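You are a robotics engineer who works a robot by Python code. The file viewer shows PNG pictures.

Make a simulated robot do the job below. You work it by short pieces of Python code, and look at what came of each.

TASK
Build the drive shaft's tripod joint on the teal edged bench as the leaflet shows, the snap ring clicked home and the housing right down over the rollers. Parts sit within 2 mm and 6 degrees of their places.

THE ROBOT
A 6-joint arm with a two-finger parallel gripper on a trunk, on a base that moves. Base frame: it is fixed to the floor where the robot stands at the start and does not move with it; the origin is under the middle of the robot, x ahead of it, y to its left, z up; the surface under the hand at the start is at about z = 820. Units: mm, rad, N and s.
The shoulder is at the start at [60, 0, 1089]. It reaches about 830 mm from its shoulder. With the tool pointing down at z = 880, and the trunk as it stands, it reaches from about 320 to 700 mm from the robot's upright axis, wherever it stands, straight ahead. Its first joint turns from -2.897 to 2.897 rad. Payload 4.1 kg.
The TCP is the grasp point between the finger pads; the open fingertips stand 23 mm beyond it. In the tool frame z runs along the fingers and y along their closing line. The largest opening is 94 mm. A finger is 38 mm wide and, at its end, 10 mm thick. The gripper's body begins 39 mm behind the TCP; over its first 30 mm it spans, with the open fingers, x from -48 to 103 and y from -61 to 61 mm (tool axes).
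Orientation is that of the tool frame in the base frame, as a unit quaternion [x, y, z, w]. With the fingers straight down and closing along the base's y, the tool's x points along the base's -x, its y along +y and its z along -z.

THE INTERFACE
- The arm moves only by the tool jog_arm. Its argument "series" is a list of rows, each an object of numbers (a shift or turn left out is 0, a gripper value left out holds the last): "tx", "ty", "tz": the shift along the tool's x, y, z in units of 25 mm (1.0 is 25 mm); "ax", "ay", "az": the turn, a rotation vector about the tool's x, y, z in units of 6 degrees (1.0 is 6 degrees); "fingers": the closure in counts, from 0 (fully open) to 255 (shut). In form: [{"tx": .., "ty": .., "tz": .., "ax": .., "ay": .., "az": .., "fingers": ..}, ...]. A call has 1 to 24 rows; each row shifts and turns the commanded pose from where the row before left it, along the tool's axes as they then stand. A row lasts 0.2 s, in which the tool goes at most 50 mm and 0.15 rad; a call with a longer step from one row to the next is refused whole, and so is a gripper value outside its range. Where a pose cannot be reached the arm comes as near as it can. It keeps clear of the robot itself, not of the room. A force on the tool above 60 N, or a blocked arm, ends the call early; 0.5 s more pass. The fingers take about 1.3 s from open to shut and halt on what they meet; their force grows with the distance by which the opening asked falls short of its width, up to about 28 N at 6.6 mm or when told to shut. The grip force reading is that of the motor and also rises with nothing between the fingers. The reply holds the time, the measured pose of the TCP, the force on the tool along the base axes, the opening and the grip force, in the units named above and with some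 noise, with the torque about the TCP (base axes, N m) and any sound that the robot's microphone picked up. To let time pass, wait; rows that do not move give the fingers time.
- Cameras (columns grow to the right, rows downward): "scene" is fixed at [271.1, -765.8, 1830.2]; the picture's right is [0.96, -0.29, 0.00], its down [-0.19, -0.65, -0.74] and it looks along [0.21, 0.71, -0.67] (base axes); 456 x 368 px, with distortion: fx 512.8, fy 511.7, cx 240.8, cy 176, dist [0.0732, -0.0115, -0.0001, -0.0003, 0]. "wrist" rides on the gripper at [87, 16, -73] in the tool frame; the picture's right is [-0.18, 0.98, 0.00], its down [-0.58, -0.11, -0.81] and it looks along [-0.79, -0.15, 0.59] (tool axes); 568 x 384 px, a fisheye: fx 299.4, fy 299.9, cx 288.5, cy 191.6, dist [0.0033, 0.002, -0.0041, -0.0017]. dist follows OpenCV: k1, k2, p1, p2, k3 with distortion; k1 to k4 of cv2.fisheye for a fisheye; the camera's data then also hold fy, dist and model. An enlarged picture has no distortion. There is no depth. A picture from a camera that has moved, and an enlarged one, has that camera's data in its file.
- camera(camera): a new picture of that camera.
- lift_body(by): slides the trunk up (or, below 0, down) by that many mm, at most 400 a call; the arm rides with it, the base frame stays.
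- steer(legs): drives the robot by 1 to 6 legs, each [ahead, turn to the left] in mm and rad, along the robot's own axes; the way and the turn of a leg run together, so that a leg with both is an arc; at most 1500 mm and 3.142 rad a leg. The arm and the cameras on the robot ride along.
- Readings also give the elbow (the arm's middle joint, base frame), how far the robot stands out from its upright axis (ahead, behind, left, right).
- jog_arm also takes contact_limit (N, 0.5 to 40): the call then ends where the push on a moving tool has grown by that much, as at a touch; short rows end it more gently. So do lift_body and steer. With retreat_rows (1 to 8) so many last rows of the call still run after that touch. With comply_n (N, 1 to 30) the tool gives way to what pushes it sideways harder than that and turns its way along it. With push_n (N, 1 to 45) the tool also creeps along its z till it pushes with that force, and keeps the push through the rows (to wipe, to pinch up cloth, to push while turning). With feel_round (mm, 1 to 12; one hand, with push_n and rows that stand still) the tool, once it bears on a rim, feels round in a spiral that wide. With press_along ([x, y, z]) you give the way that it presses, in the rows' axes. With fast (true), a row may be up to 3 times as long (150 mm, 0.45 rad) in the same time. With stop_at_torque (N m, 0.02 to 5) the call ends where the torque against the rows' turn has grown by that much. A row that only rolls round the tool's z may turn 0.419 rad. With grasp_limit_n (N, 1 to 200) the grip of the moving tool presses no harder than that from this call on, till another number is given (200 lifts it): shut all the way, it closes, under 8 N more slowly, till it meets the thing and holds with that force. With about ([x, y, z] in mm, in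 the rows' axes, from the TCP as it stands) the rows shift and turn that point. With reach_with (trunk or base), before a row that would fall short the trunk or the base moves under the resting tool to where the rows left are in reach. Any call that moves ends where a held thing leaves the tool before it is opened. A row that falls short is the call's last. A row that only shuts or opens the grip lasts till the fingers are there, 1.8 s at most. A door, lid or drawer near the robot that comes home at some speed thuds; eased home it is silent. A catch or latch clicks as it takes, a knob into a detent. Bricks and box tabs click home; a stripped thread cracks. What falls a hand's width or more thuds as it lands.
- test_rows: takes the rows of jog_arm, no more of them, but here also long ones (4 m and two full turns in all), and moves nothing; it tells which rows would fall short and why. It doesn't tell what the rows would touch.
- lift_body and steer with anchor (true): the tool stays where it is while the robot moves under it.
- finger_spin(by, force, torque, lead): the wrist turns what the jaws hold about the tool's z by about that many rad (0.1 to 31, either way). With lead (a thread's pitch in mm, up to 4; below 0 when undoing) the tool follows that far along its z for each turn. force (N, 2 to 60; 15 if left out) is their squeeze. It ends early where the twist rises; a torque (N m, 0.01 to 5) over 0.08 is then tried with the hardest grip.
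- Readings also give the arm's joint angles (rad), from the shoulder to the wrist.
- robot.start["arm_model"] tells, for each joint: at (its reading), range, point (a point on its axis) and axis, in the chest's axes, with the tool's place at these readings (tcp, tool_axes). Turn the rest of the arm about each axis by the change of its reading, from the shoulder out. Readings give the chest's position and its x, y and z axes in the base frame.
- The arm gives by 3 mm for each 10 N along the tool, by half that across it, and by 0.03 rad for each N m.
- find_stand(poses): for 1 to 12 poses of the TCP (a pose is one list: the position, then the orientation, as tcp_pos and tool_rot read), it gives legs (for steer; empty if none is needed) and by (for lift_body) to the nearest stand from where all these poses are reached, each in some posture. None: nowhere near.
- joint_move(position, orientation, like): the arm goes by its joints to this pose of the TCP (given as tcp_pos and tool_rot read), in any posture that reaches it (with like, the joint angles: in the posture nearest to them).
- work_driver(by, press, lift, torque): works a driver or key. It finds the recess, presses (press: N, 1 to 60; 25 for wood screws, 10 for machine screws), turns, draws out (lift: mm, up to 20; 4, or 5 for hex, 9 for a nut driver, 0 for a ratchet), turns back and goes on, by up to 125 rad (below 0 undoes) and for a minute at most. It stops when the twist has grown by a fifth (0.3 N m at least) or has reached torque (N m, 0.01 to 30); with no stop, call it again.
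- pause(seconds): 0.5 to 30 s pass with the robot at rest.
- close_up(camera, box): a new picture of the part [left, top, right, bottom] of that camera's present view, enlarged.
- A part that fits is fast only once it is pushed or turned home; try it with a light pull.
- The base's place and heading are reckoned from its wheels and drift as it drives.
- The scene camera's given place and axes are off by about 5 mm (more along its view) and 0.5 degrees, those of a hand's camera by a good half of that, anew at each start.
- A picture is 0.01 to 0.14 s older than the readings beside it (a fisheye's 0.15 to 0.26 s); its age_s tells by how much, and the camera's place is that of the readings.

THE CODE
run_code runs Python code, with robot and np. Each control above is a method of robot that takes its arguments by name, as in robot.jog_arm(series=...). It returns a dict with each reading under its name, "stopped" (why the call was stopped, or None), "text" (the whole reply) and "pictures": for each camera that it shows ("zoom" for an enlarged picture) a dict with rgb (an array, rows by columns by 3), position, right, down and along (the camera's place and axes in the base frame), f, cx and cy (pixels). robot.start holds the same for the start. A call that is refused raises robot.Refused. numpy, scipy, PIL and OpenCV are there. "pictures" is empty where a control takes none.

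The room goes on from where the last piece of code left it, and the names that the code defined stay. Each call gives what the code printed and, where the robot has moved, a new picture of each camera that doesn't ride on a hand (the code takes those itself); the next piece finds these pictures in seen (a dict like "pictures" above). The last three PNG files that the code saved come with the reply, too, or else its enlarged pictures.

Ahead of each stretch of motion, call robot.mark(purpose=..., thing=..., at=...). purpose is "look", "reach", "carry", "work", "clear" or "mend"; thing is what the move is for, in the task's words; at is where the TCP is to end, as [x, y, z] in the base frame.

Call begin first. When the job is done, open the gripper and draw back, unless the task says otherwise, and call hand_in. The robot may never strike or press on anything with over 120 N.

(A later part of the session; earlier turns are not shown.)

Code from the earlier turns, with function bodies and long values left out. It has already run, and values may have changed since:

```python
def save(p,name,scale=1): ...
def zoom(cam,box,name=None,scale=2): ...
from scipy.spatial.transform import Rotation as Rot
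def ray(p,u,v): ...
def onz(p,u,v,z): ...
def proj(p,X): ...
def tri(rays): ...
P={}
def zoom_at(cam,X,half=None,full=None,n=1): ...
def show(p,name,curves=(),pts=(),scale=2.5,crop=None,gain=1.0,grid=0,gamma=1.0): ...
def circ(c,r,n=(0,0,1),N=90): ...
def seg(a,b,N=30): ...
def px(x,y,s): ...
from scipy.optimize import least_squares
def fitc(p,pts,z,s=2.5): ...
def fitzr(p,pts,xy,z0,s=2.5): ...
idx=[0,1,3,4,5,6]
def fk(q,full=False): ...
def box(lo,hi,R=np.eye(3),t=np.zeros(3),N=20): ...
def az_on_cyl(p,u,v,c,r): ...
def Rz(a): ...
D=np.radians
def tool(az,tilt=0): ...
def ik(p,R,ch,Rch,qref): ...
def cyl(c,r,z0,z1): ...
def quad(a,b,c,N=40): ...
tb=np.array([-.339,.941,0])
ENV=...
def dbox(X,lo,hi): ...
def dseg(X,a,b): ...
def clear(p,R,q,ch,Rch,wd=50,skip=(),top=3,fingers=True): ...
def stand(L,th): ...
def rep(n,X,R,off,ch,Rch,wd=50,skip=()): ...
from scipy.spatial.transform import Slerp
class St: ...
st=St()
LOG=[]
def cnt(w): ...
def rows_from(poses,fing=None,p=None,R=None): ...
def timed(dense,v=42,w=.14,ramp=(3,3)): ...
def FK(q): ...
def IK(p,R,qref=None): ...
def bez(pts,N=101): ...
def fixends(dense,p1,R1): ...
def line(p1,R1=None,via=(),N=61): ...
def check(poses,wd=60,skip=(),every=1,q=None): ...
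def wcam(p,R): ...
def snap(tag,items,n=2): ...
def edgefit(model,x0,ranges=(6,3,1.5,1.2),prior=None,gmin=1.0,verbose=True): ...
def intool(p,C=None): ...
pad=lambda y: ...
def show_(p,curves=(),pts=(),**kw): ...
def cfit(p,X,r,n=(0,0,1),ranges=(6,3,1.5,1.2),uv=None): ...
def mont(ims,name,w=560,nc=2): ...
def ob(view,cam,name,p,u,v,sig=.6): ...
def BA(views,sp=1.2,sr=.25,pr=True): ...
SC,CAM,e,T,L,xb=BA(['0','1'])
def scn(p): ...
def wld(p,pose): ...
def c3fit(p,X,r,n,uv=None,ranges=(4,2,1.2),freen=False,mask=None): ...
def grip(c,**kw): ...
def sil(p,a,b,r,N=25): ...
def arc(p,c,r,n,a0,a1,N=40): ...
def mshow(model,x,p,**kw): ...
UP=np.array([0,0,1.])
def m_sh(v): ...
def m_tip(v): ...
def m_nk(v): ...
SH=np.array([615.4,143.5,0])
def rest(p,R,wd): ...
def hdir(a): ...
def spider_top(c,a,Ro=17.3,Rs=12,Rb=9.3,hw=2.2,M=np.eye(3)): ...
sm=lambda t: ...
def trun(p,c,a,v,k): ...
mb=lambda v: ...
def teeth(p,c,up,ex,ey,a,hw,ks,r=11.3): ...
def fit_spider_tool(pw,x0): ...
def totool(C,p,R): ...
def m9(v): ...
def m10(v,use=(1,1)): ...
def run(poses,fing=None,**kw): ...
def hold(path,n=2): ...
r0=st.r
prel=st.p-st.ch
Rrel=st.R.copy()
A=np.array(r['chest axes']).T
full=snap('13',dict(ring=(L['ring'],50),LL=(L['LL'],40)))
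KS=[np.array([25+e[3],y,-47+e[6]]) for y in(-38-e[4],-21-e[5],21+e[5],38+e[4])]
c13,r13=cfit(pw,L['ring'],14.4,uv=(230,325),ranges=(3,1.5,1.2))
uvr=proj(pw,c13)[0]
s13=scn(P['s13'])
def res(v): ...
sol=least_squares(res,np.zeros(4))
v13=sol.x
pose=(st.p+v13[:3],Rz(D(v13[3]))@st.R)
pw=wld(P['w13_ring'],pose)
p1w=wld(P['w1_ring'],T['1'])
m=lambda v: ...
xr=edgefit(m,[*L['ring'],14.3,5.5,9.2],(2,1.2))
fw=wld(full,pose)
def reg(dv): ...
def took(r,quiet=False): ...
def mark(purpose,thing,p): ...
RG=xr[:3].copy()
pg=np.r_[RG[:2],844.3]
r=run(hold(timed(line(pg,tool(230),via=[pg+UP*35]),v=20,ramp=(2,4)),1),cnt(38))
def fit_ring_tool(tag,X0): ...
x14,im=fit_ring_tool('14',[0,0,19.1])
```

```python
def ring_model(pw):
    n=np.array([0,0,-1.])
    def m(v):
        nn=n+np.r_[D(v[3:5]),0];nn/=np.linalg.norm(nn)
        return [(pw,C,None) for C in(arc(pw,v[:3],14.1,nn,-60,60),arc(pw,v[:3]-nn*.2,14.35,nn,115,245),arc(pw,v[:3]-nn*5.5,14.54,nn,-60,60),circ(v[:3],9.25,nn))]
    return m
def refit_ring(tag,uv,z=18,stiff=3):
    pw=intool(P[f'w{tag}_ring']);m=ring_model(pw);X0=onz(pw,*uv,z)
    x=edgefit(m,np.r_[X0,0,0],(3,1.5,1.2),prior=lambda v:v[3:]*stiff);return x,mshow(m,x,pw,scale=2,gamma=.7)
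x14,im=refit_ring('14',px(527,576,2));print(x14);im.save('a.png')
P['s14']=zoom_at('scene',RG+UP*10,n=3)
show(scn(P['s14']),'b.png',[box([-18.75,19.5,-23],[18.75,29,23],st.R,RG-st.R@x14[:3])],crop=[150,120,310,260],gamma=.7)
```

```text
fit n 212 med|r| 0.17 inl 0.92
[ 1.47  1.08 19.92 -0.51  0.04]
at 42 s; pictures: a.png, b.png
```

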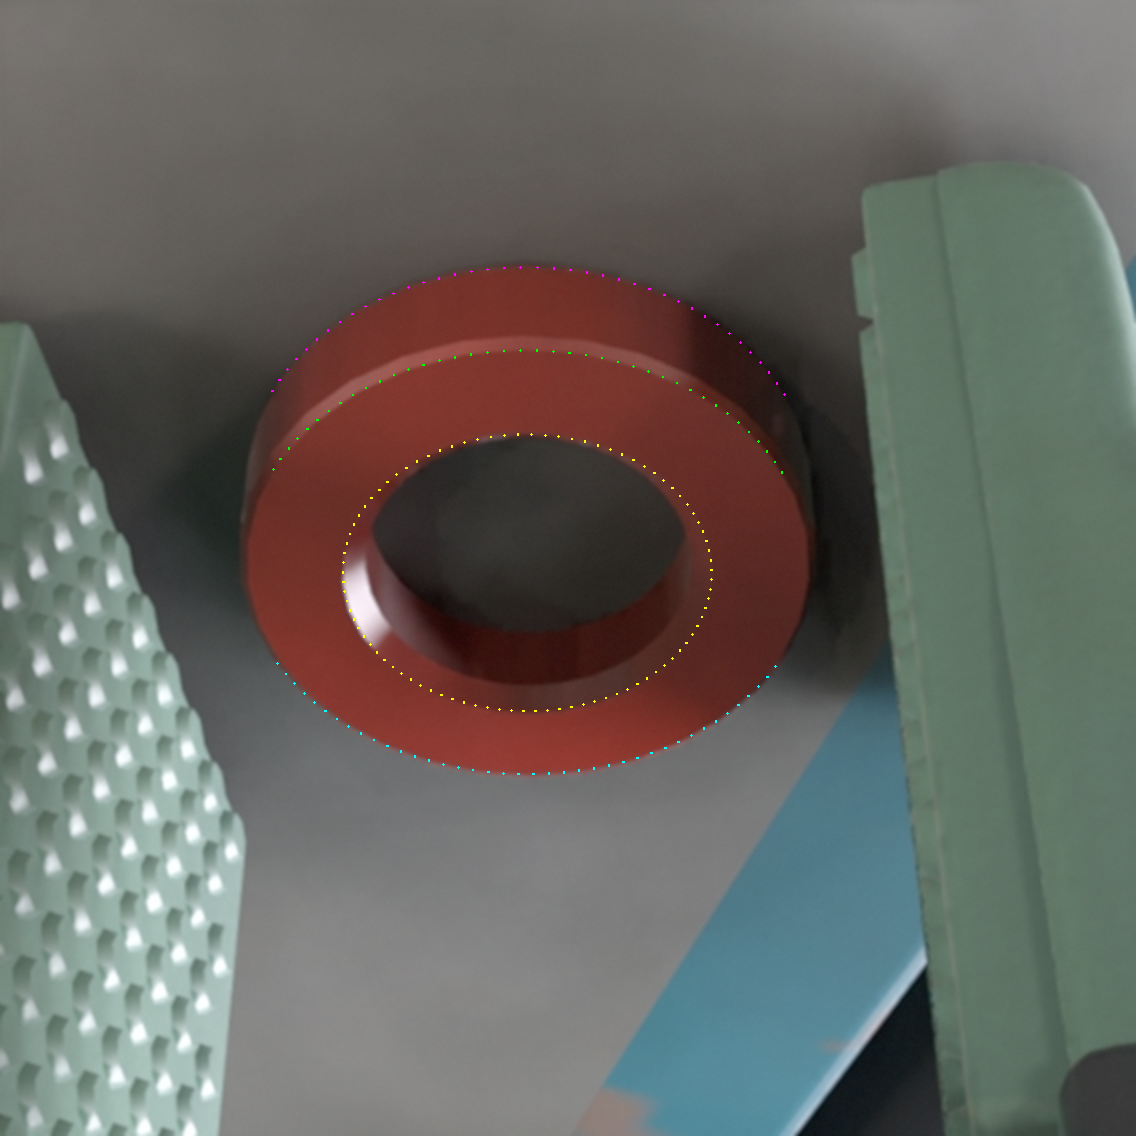

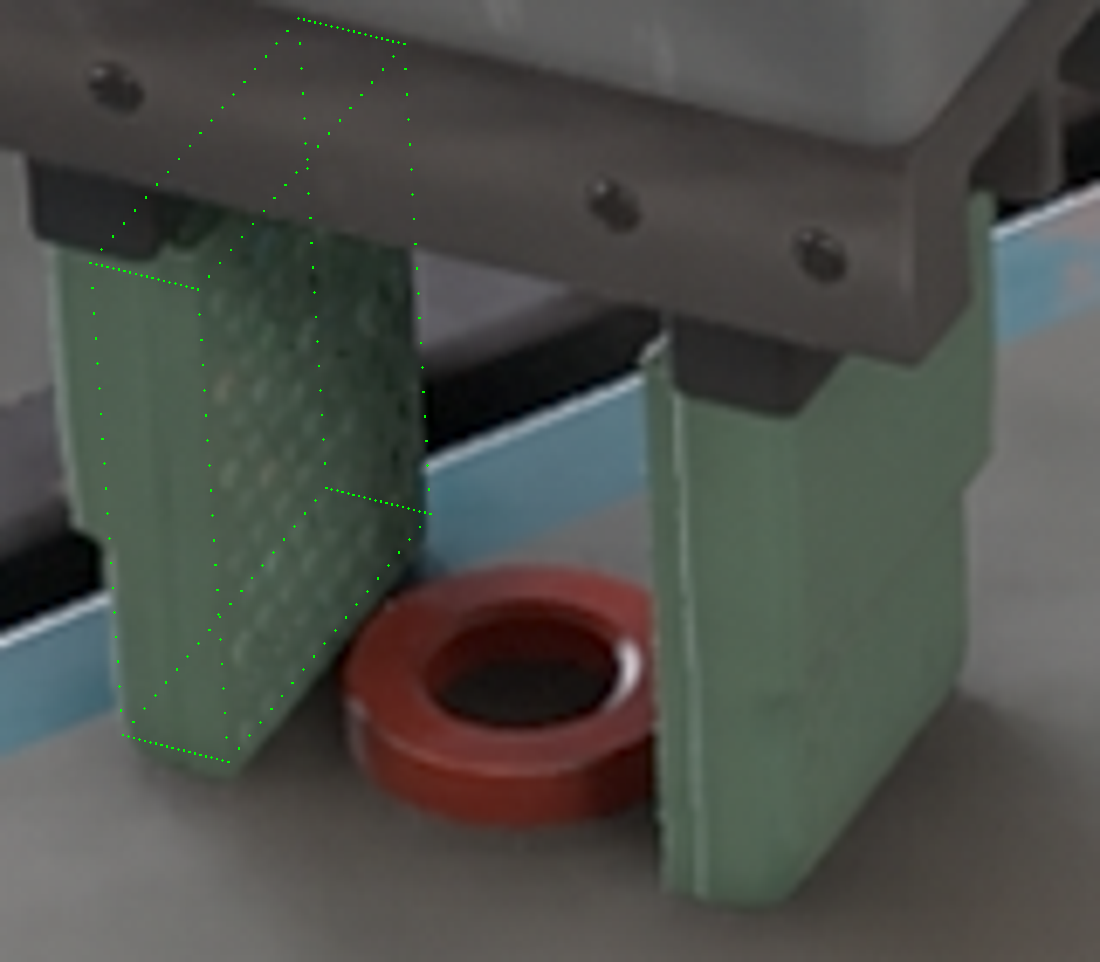

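```python
r=run([(st.p+st.R@[0,1,.6],st.R)]*4,255)
snap('15',dict(ring=(st.p-st.off+st.R@[0,0,22],62)))
x15,im=refit_ring('15',proj(intool(P['w15_ring']),[1.5,0,18.6])[0]);print(x15);im.save('a.png')
```

```text
t 42.6 cmd [577.32 609.35 843.7 ] meas-cmd [ 1.65  0.63 -0.12] FK-cmd [ 1.43  0.05 -1.83] rot [-0.2   0.16  0.16] F [0.5, 0.0, 0.5] M [0.0, -0.02, -0.01] w 27.7 g 27.9 trunk [-519.0, 71.0]
   >> mean force: [-0.1, 0.17, -0.01]
   fit n 212 med|r| 0.17 inl 0.88
[ 1.65  0.02 17.42 -0.55 -0.04]
at 43 s; pictures: scene, a.png
```

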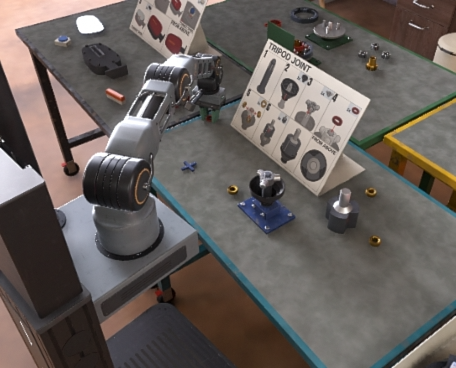

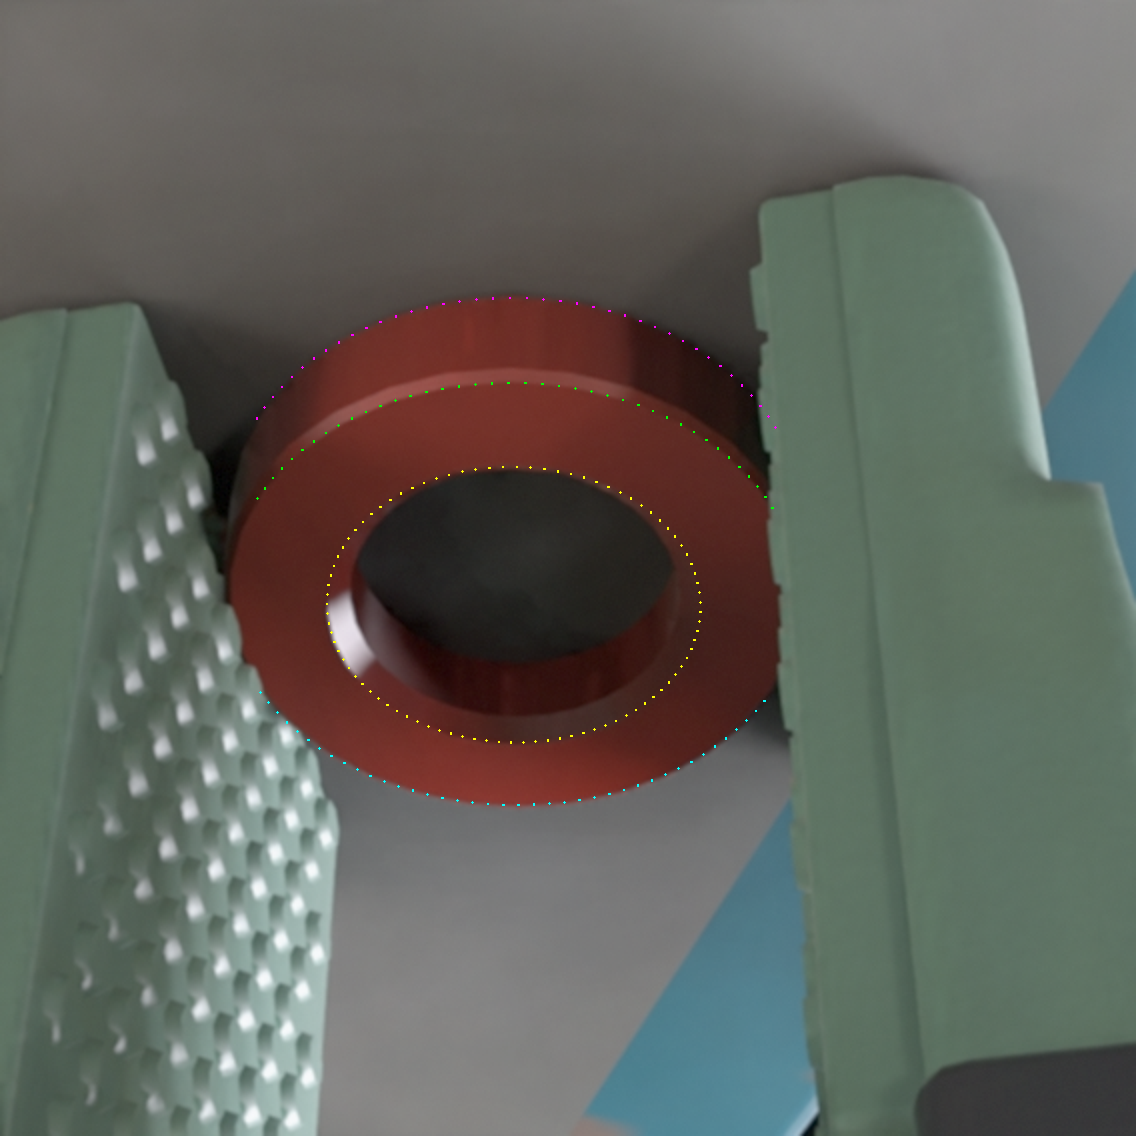

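```python
Rp=tool(225);rb=x15[:3]+[0,0,5.7];pp=SH+UP*(963.4+10)-Rp@rb
dense=line(pp,Rp,via=[st.p+[-5,-5,140],pp+[-20,120,50],pp+[0,15,35]])
path=timed(dense,v=45,ramp=(3,4));check(path,wd=28,every=2)
mark('carry','snap ring',SH+UP*956-Rp@rb)
r=run(hold(path,2))
full=snap('16',dict(ring=(st.p-st.off+st.R@[0,0,32],75)))
x16,im=refit_ring('16',proj(intool(P['w16_ring']),x15[:3])[0],z=x15[2]);print(x16)
P['s16']=zoom_at('scene',SH+UP*960,n=3)
show(wld(P['w16_ring'],(st.p,st.R)),'a.png',[circ(SH+UP*963.4,6.42),circ(SH+UP*956,17.45),circ(SH+UP*945+hdir(230)*33.5,6.5,hdir(230))],scale=2,gamma=.8)
show(scn(P['s16']),'b.png',[circ(st.p+st.R@x16[:3],14.3)],gamma=.8)
```

```text
0 [577. 607. 858.] [-0.54  1.23  0.82  0.    1.09  0.15] dq 0.05 lim 0.78 [(15.0, 'f1', 'table'), (15.0, 'f2', 'table')]
2 [578. 568. 917.] [-0.51  0.98  1.11  0.    1.05  0.13] dq 0.19 lim 0.96 [(52.3, 'f2', 'leaf'), (59.7, 'body', 'leaf')]
4 [582. 495. 963.] [-0.42  0.72  1.44  0.    0.98  0.05] dq 0.16 lim 1.03 [(88.4, 'f2', 'leaf'), (98.3, 'box', 'leaf')]
6 [589. 414. 993.] [-0.31  0.51  1.7   0.    0.93 -0.05] dq 0.12 lim 0.87 [(122.4, 'f2', 'leaf'), (132.3, 'box', 'leaf')]
8 [ 596.  330. 1013.] [-0.16  0.35  1.89  0.    0.9  -0.19] dq 0.09 lim 0.68 [(127.3, 'f2', 'sp'), (129.0, 'f2', 'boot')]
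10 [ 605.  245. 1022.] [ 0.03  0.23  2.02  0.    0.89 -0.37] dq 0.10 lim 0.54 [(58.9, 'f2', 'sp'), (67.2, 'f2', 'shaft')]
12 [ 614.  170. 1015.] [ 0.23  0.2   2.09  0.    0.85 -0.55] dq 0.08 lim 0.47 [(28.9, 'f2', 'shaft'), (35.9, 'f2', 'sp')]
14 [617. 145. 997.] [ 0.29  0.23  2.12  0.    0.79 -0.6 ] dq 0.03 lim 0.44 [(10.6, 'f1', 'shaft'), (10.8, 'f2', 'shaft')]
t 46.1 cmd [616.58 144.66 996.52] meas-cmd [-1.31 -0.58 -0.45] FK-cmd [-0.99 -1.25 -1.41] rot [-0.13  0.32  0.03] F [-0.1, -0.2, -0.3] M [0.01, -0.01, -0.02] w 27.7 g 27.8 trunk [-519.0, 71.0]
   >> mean force: [0.11, -0.06, -0.42]
   fit n 210 med|r| 0.17 inl 0.89
[ 1.19 -0.06 17.93 -0.25 -0.07]
at 46 s; pictures: scene, a.png, b.png
```

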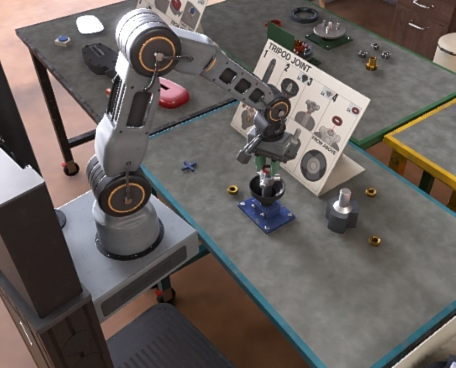

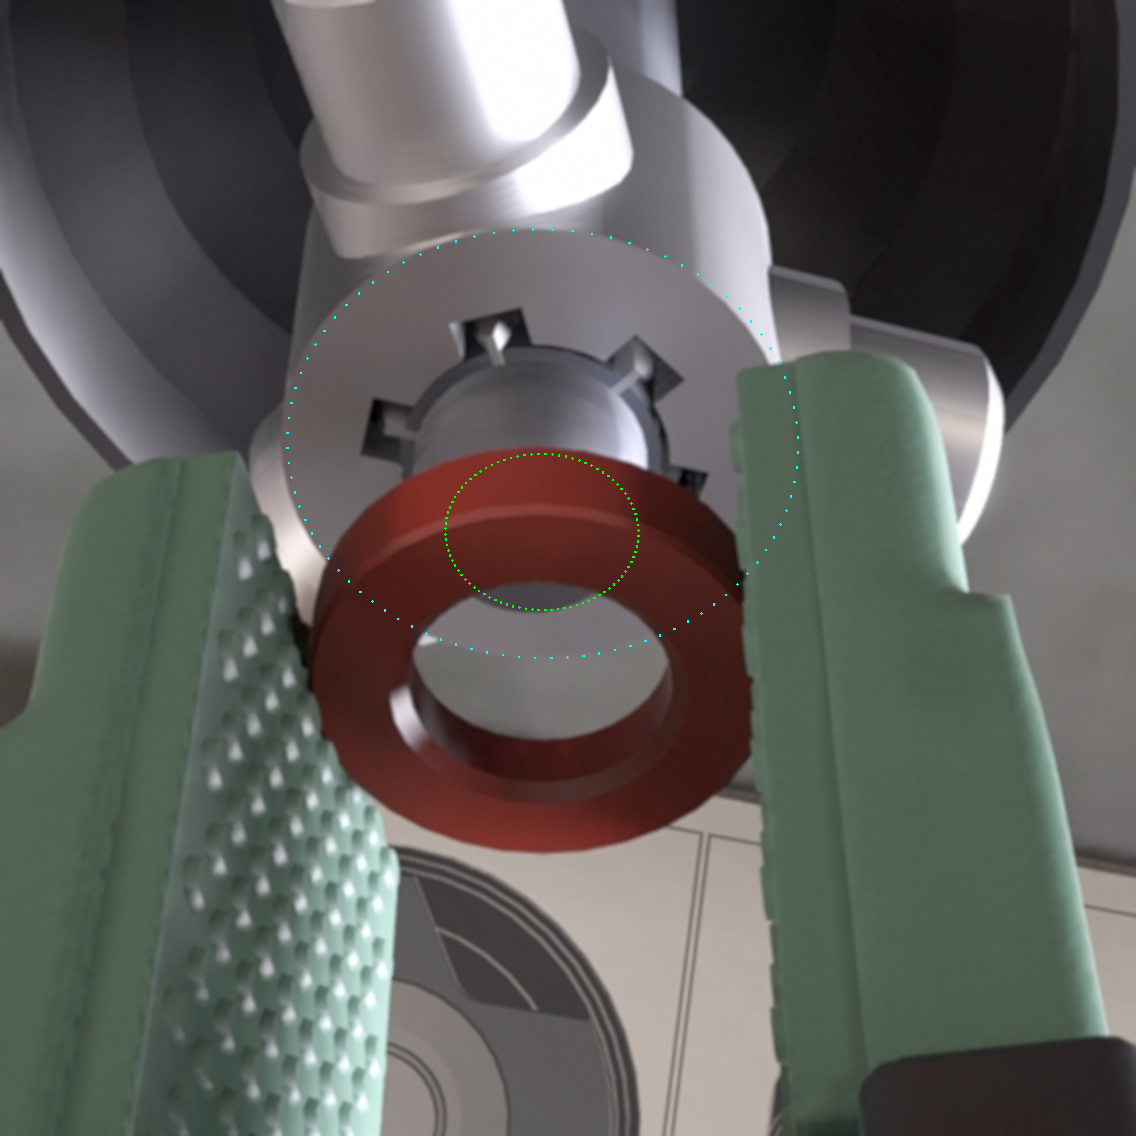

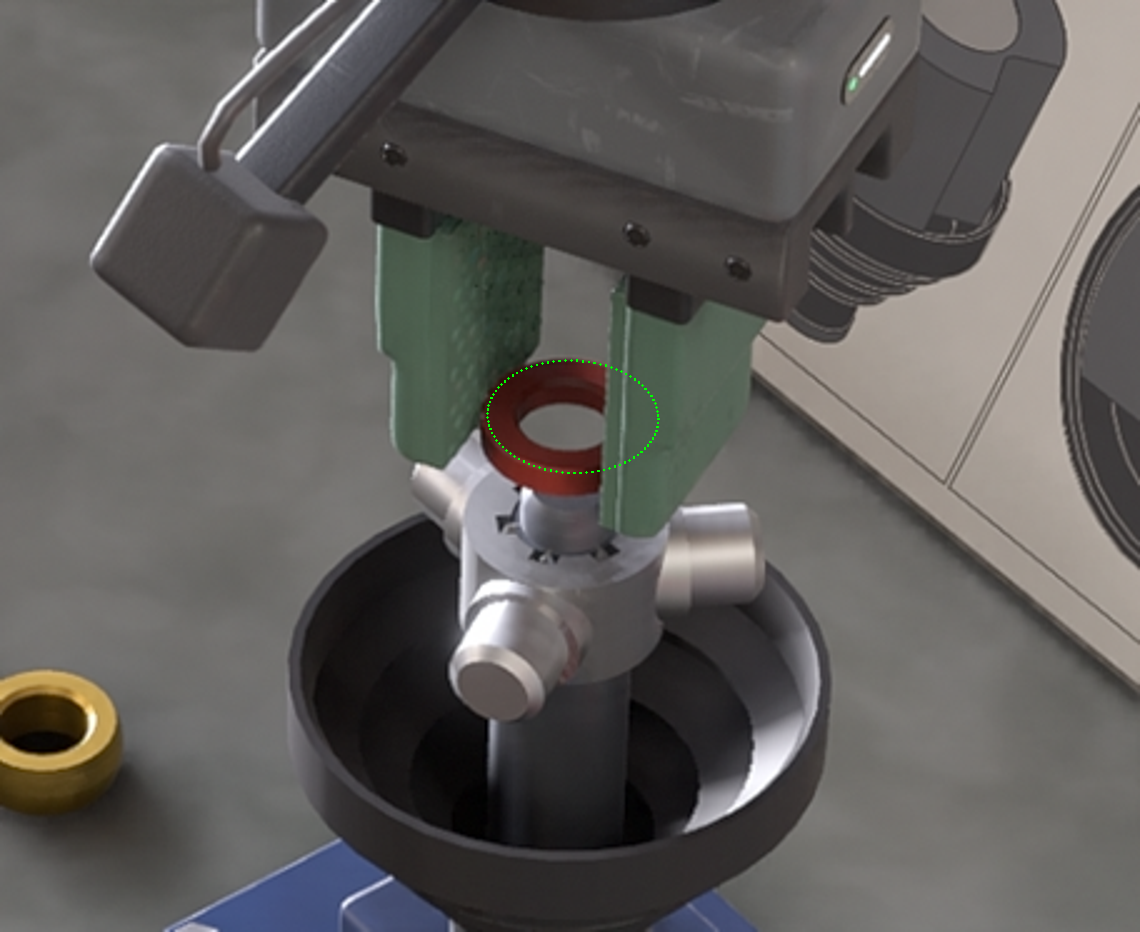

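```python
s12=scn(P['s12'])
m=lambda v:[(s12,arc(s12,np.r_[v[:2],956],17.45,UP,-150,150,80),None),(s12,circ(np.r_[v[:2],945]+hdir(v[2])*33.5,6.5,hdir(v[2]),40),None)]
xo=edgefit(m,[*SH[:2],230],(2,1.2));print('spider on shaft',xo)
SPo=np.r_[xo[:2],956]
pw=intool(P['w16_ring']);pww=wld(P['w16_ring'],(st.p,st.R));s16=scn(P['s16'])
WC=[arc(pww,SPo,17.45,UP,-55,90,60),arc(pww,SPo,17.45,UP,160,200,15),arc(pww,SH+UP*963.4,6.42,UP,150,210,12),arc(pww,SPo-UP*22,17.45,UP,-85,-35,20)]
xr_=(x15[:3]+x16[:3])/2
def m16(v,use=(1,1)):
    p=st.p+v[:3];c=p+st.R@xr_
    return use[0]*[(pw,totool(C,p,st.R),None) for C in WC]+use[1]*[(s16,C,None) for C in(arc(s16,c-UP*.2,14.35,UP,165,265),arc(s16,c-UP*5.5,14.54,UP,-85,15),arc(s16,c,9.25,UP,-45,30,15))]
for use in((1,0),(1,1)):
    v=edgefit(lambda v:m16(v,use),[-.5,0,0],(3,1.5,1.2));print(use,v,'ring - axis',st.p+v+st.R@xr_-SH)
v16=v
mont([mshow(m16,v,pw,crop=[100,20,460,380]),mshow(m16,v,s16,crop=[160,110,300,250])],'a.png',640)
```

```text
fit n 119 med|r| 0.10 inl 0.87
spider on shaft [615.13 143.14 229.62]
   fit n 106 med|r| 0.12 inl 0.92
(1, 0) [-0.83 -0.03  0.56] ring - axis [ -0.64   0.1  979.4 ]
   fit n 201 med|r| 0.17 inl 0.93
(1, 1) [-0.89 -0.07  0.71] ring - axis [ -0.7    0.06 979.55]
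at 46 s; pictures: a.png
```

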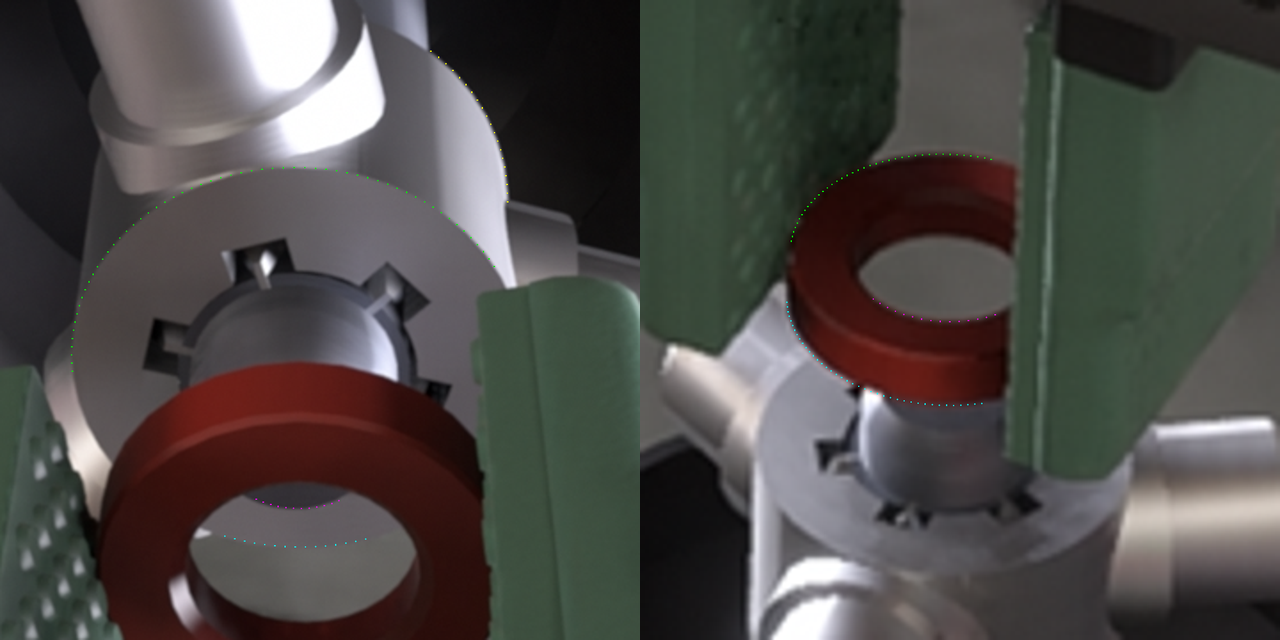

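```python
reg(v16)
p1=st.p+[.65,-.06,0];z0=p1[2]
mark('work','snap ring',p1-UP*18)
r=run([(p1-UP*d,st.R) for d in(4,8,11,13,15,16.5,18,19,20,21,22,23)],contact_limit=20)
full=snap('17',dict(ring=(st.p-st.off+st.R@[0,0,22],70)))
x17,im=refit_ring('17',proj(intool(P['w17_ring']),x15[:3])[0],z=x15[2]);print(x17);im.save('a.png')
P['s17']=zoom_at('scene',SH+UP*960,n=3)
show(scn(P['s17']),'b.png',[circ(SH+UP*961.7,14.3)],gamma=.8,crop=[140,100,320,270])
```

```text
t 48.7 cmd [616.34 144.52 974.23] meas-cmd [-2.36 -0.22  4.75] FK-cmd [ 0.34 -1.33  3.42] rot [-0.04  0.11 -0.08] F [-4.3, -2.4, 11.3] M [-0.07, 0.06, 0.01] w 27.7 g 28.3 trunk [-519.0, 71.0]
   >> heard: snap
   fit n 211 med|r| 0.14 inl 0.92
[ 1.69 -0.07 17.64 -0.26  0.13]
at 49 s; pictures: scene, a.png, b.png
```

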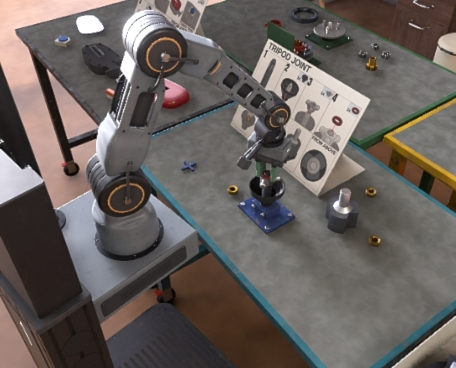

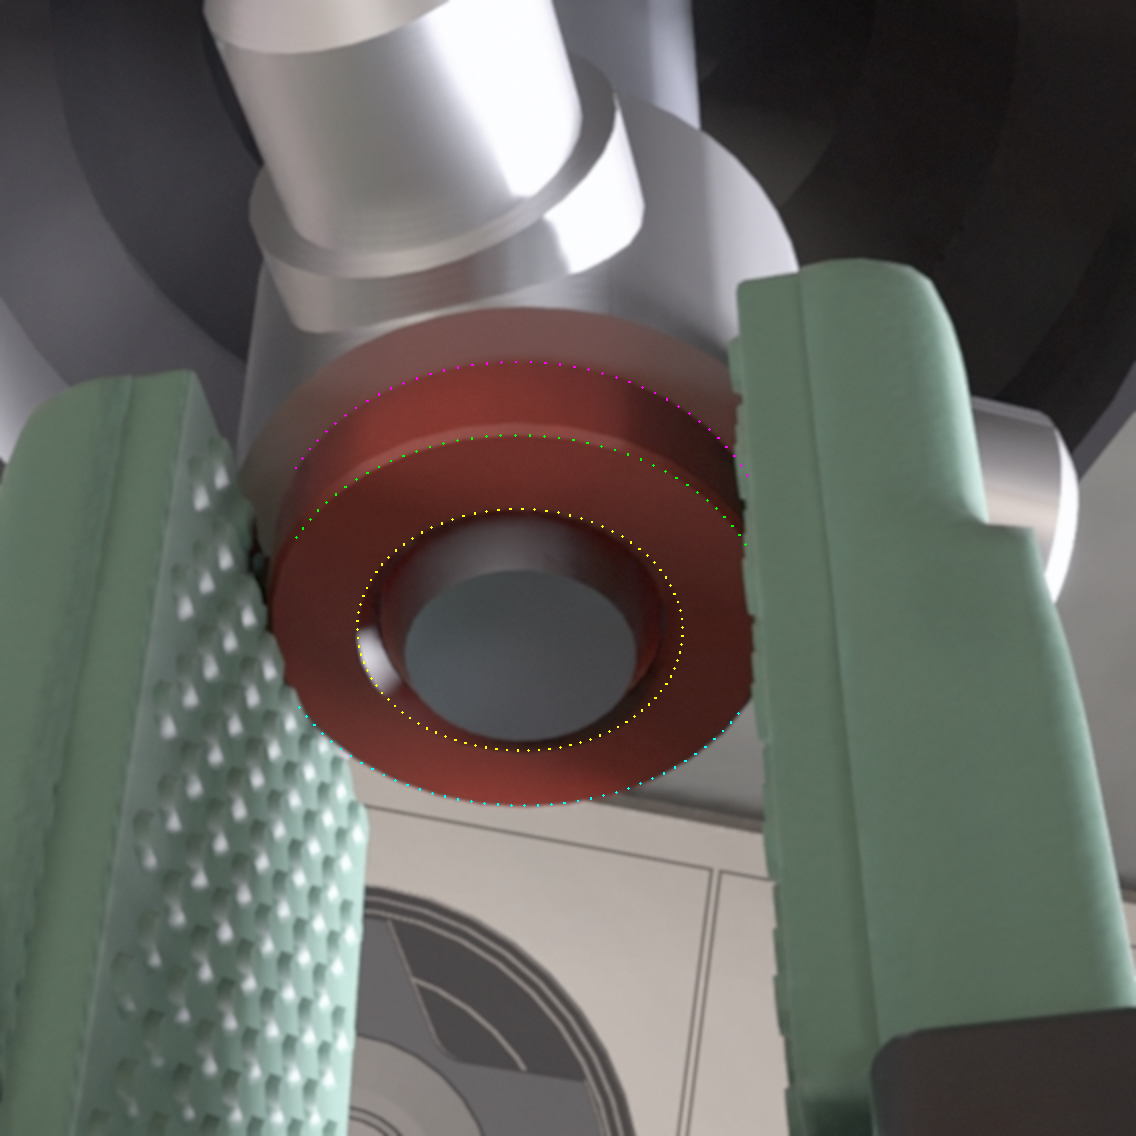

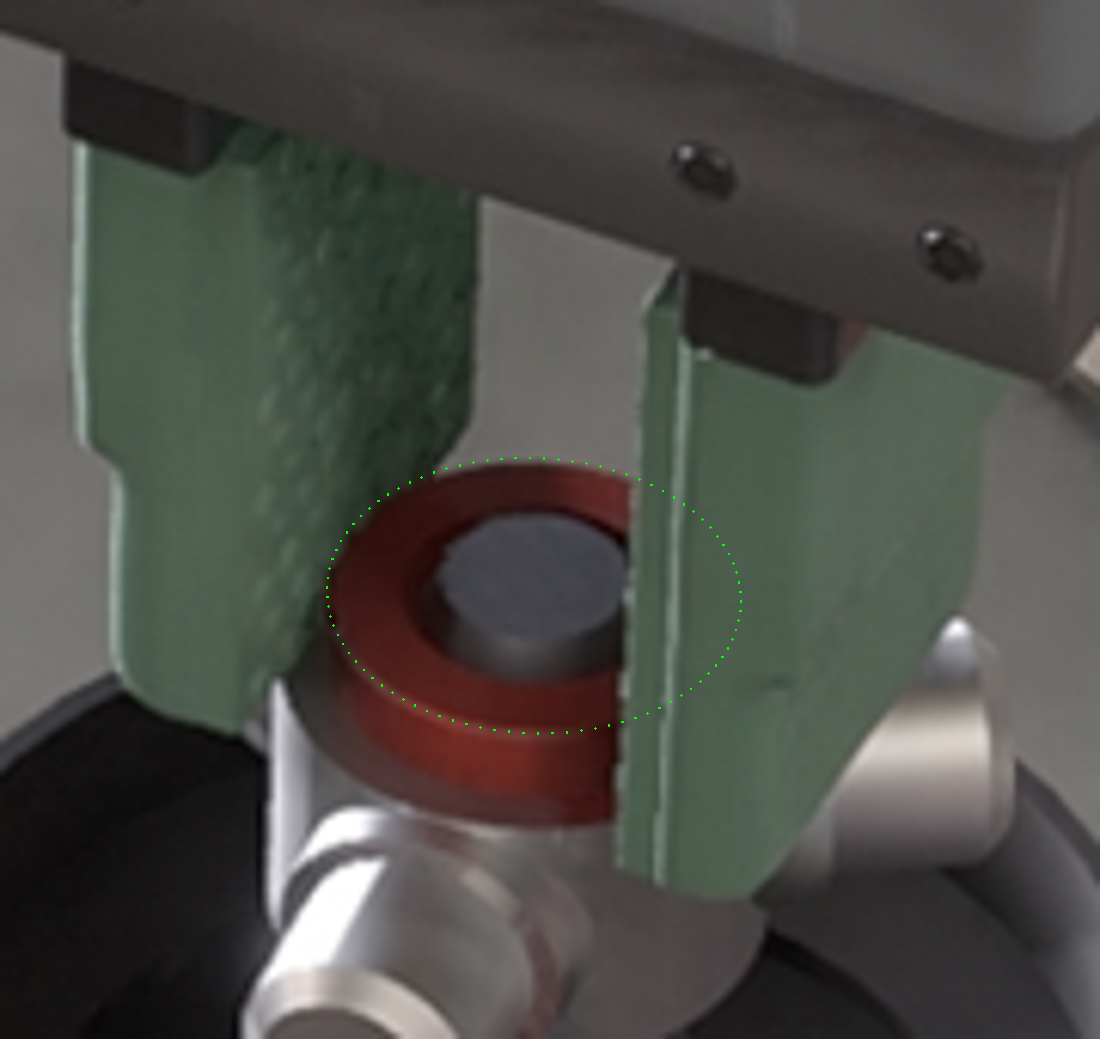

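```python
pn=st.p.copy();pn[2]=979.2;pn[:2]+=[-.3,-.1]
mark('work','snap ring',pn+UP*2)
r=run(hold([((st.p+pn)/2,st.R),(pn,st.R),(pn+UP*1,st.R),(pn+UP*1.9,st.R)],2))
P['s18']=zoom_at('scene',SH+UP*960,n=3)
show(scn(P['s18']),'b.png',[circ(SH+UP*961.5,14.3)],gamma=.8,crop=[140,100,320,270])
```

```text
t 50.0 cmd [616.04 144.42 981.1 ] meas-cmd [-1.96 -0.12 -2.02] FK-cmd [-1.31 -1.58 -3.34] rot [-0.09  0.21 -0.08] F [-2.4, -1.8, -7.3] M [-0.04, -0.06, -0.06] w 27.7 g 28.3 trunk [-519.0, 71.0]
   >> mean force: [-2.38, -1.46, -7.32]
at 50 s; pictures: scene, b.png
```

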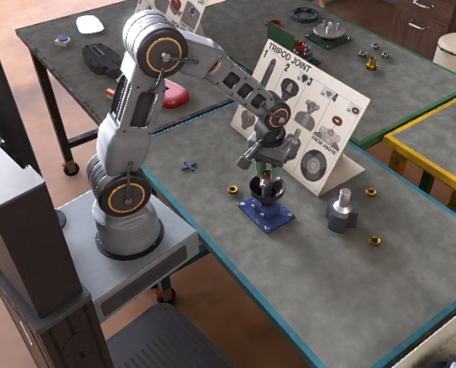

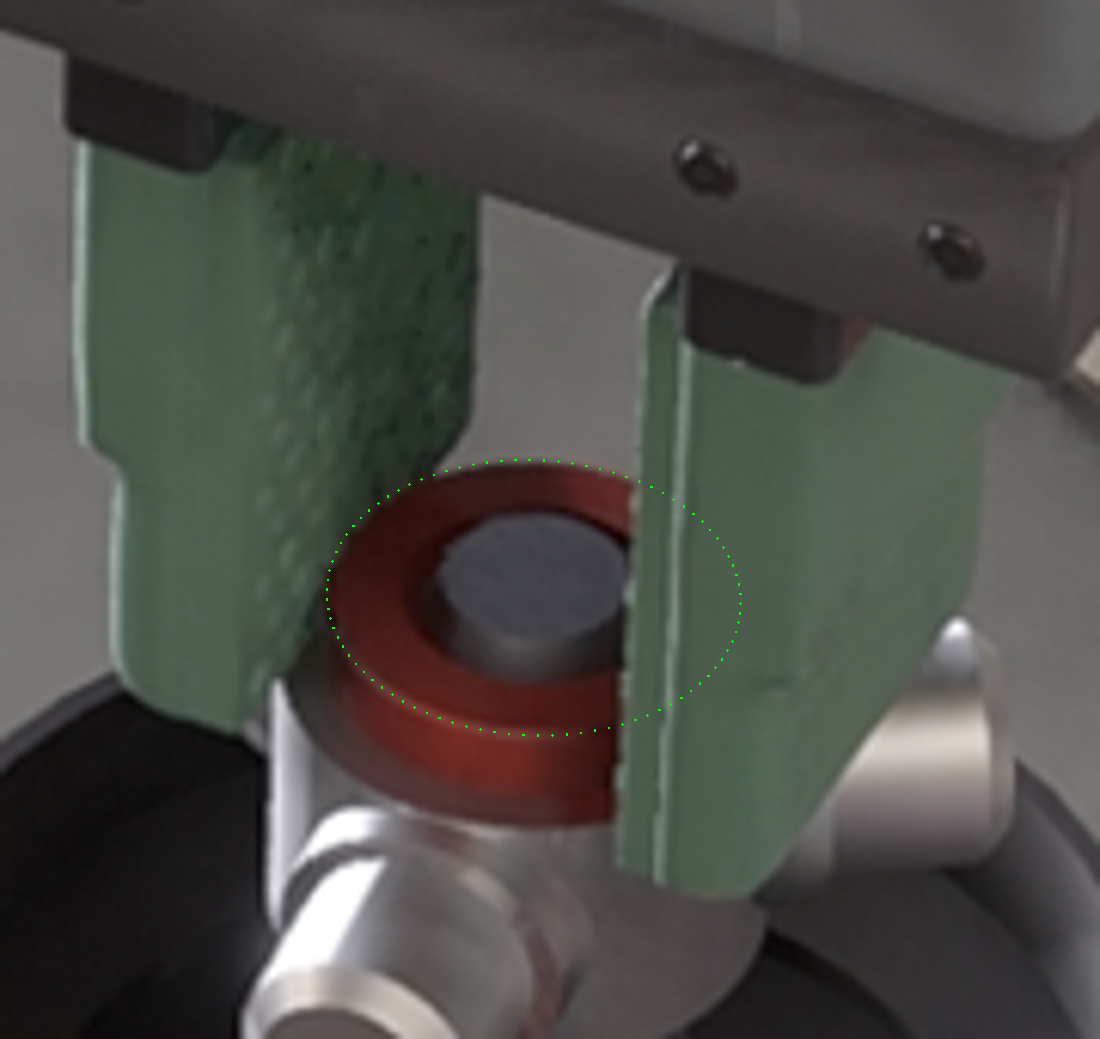

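```python
ENV['sp']=np.vstack([ENV['sp'],cyl(SH,14.5,956,962)])
RC=np.array([-14.9,0,19.2])   # roller centre in the tool: near the pads' corner
cA=L['A']-UP*6.6
Ra=tool(230,55);pg=cA-Ra@RC;ppre=pg+UP*32
pts=bez([st.p,st.p+UP*35,st.p+[-30,70,50],ppre+[0,10,110],ppre],101);sl=Slerp([0,1],Rot.from_matrix([st.R,Ra]))
dense=[(p,sl(sm((t-.08)/.85)).as_matrix()) for p,t in zip(pts,np.linspace(0,1,101))]
path=timed(dense,v=36,ramp=(3,3));check(path+[(pg,Ra)],wd=42,skip=['A'])
mark('clear','snap ring',st.p+UP*25)
r=run([(pn+[-.4,-.2,.4],st.R)]*3,cnt(42))
mark('reach','roller',pg)
r=run(hold(path,2))
full=snap('19',dict(rol=(cA-st.off,48)))
P['s19']=zoom_at('scene',cA+UP*25,n=3);P['s19_sh']=zoom_at('scene',SH+UP*940,n=4)
show(wld(P['w19_rol'],(st.p,st.R)),'a.png',[circ(L['A'],13.3)],scale=2);show(scn(P['s19']),'b.png',[box([-18.75,21.7,-23],[18.75,31,23],st.R,st.p)]);show(scn(P['s19_sh']),'c.png')
```

```text
0 [615. 147. 992.] [ 0.29  0.24  2.13 -0.    0.78 -0.59] dq 0.03 lim 0.44 [(8.1, 'f2', 'sp'), (8.8, 'f2', 'shaft')]
1 [ 608.  162. 1005.] [ 0.22  0.23  2.09 -0.05  0.89 -0.5 ] dq 0.11 lim 0.48 [(18.9, 'f2', 'shaft'), (19.7, 'f2', 'sp')]
2 [ 600.  179. 1010.] [ 0.14  0.28  2.02 -0.12  1.04 -0.4 ] dq 0.15 lim 0.55 [(23.6, 'f2', 'shaft'), (24.0, 'f2', 'sp')]
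3 [ 592.  195. 1009.] [ 0.07  0.34  1.95 -0.16  1.17 -0.32] dq 0.14 lim 0.62 [(26.2, 'f2', 'sp'), (26.4, 'f2', 'shaft')]
4 [ 585.  209. 1004.] [ 0.01  0.42  1.88 -0.19  1.3  -0.27] dq 0.13 lim 0.68 [(27.4, 'f2', 'sp'), (32.4, 'f2', 'shaft')]
5 [577. 223. 995.] [-0.04  0.51  1.81 -0.2   1.42 -0.23] dq 0.12 lim 0.59 [(27.7, 'f2', 'sp'), (41.1, 'f2', 'shaft')]
6 [570. 236. 980.] [-0.09  0.62  1.75 -0.21  1.52 -0.2 ] dq 0.11 lim 0.48 [(33.7, 'f2', 'sp'), (39.7, 'f2', 'boot')]
7 [562. 248. 952.] [-0.13  0.75  1.68 -0.21  1.6  -0.17] dq 0.13 lim 0.41 [(36.7, 'f2', 'boot'), (42.3, 'f2', 'sp')]
8 [557. 254. 917.] [-0.15  0.86  1.63 -0.2   1.59 -0.15] dq 0.11 lim 0.42 [(36.7, 'f2', 'boot'), (53.1, 'f2', 'sp')]
9 [556. 254. 894.] [-0.15  0.91  1.62 -0.2   1.55 -0.14] dq 0.06 lim 0.45 [(38.8, 'f2', 'boot'), (42.5, 'f2', 'fix')]
10 [556. 253. 882.] [-0.15  0.94  1.61 -0.2   1.53 -0.14] dq 0.03 lim 0.47 [(32.9, 'f1', 'table'), (32.9, 'f2', 'table')]
11 [556. 253. 850.] [-0.15  1.02  1.57 -0.2   1.49 -0.13] dq 0.08 lim 0.52 [(0.9, 'f1', 'table'), (0.9, 'f2', 'table')]
t 50.8 cmd [615.64 144.22 979.6 ] meas-cmd [-0.76 -0.02  1.28] FK-cmd [ 0.23 -0.27  0.13] rot [-0.26  0.02  0.03] F [0.5, 0.6, 0.2] M [0.01, 0.05, -0.01] w 41.7 g 0.1 trunk [-519.0, 71.0]
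   >> mean force: [0.28, -1.16, -0.45]
t 53.5 cmd [555.92 252.79 881.64] meas-cmd [ 0.47 -1.29  0.14] FK-cmd [-0.36 -0.23 -1.44] rot [-0.25  0.22 -0.06] F [1.6, -0.3, -0.2] M [0.0, -0.01, 0.01] w 41.7 g 0.0 trunk [-519.0, 71.0]
   >> mean force: [0.1, -0.11, 0.21]
at 54 s; pictures: scene, a.png, b.png, c.png
```

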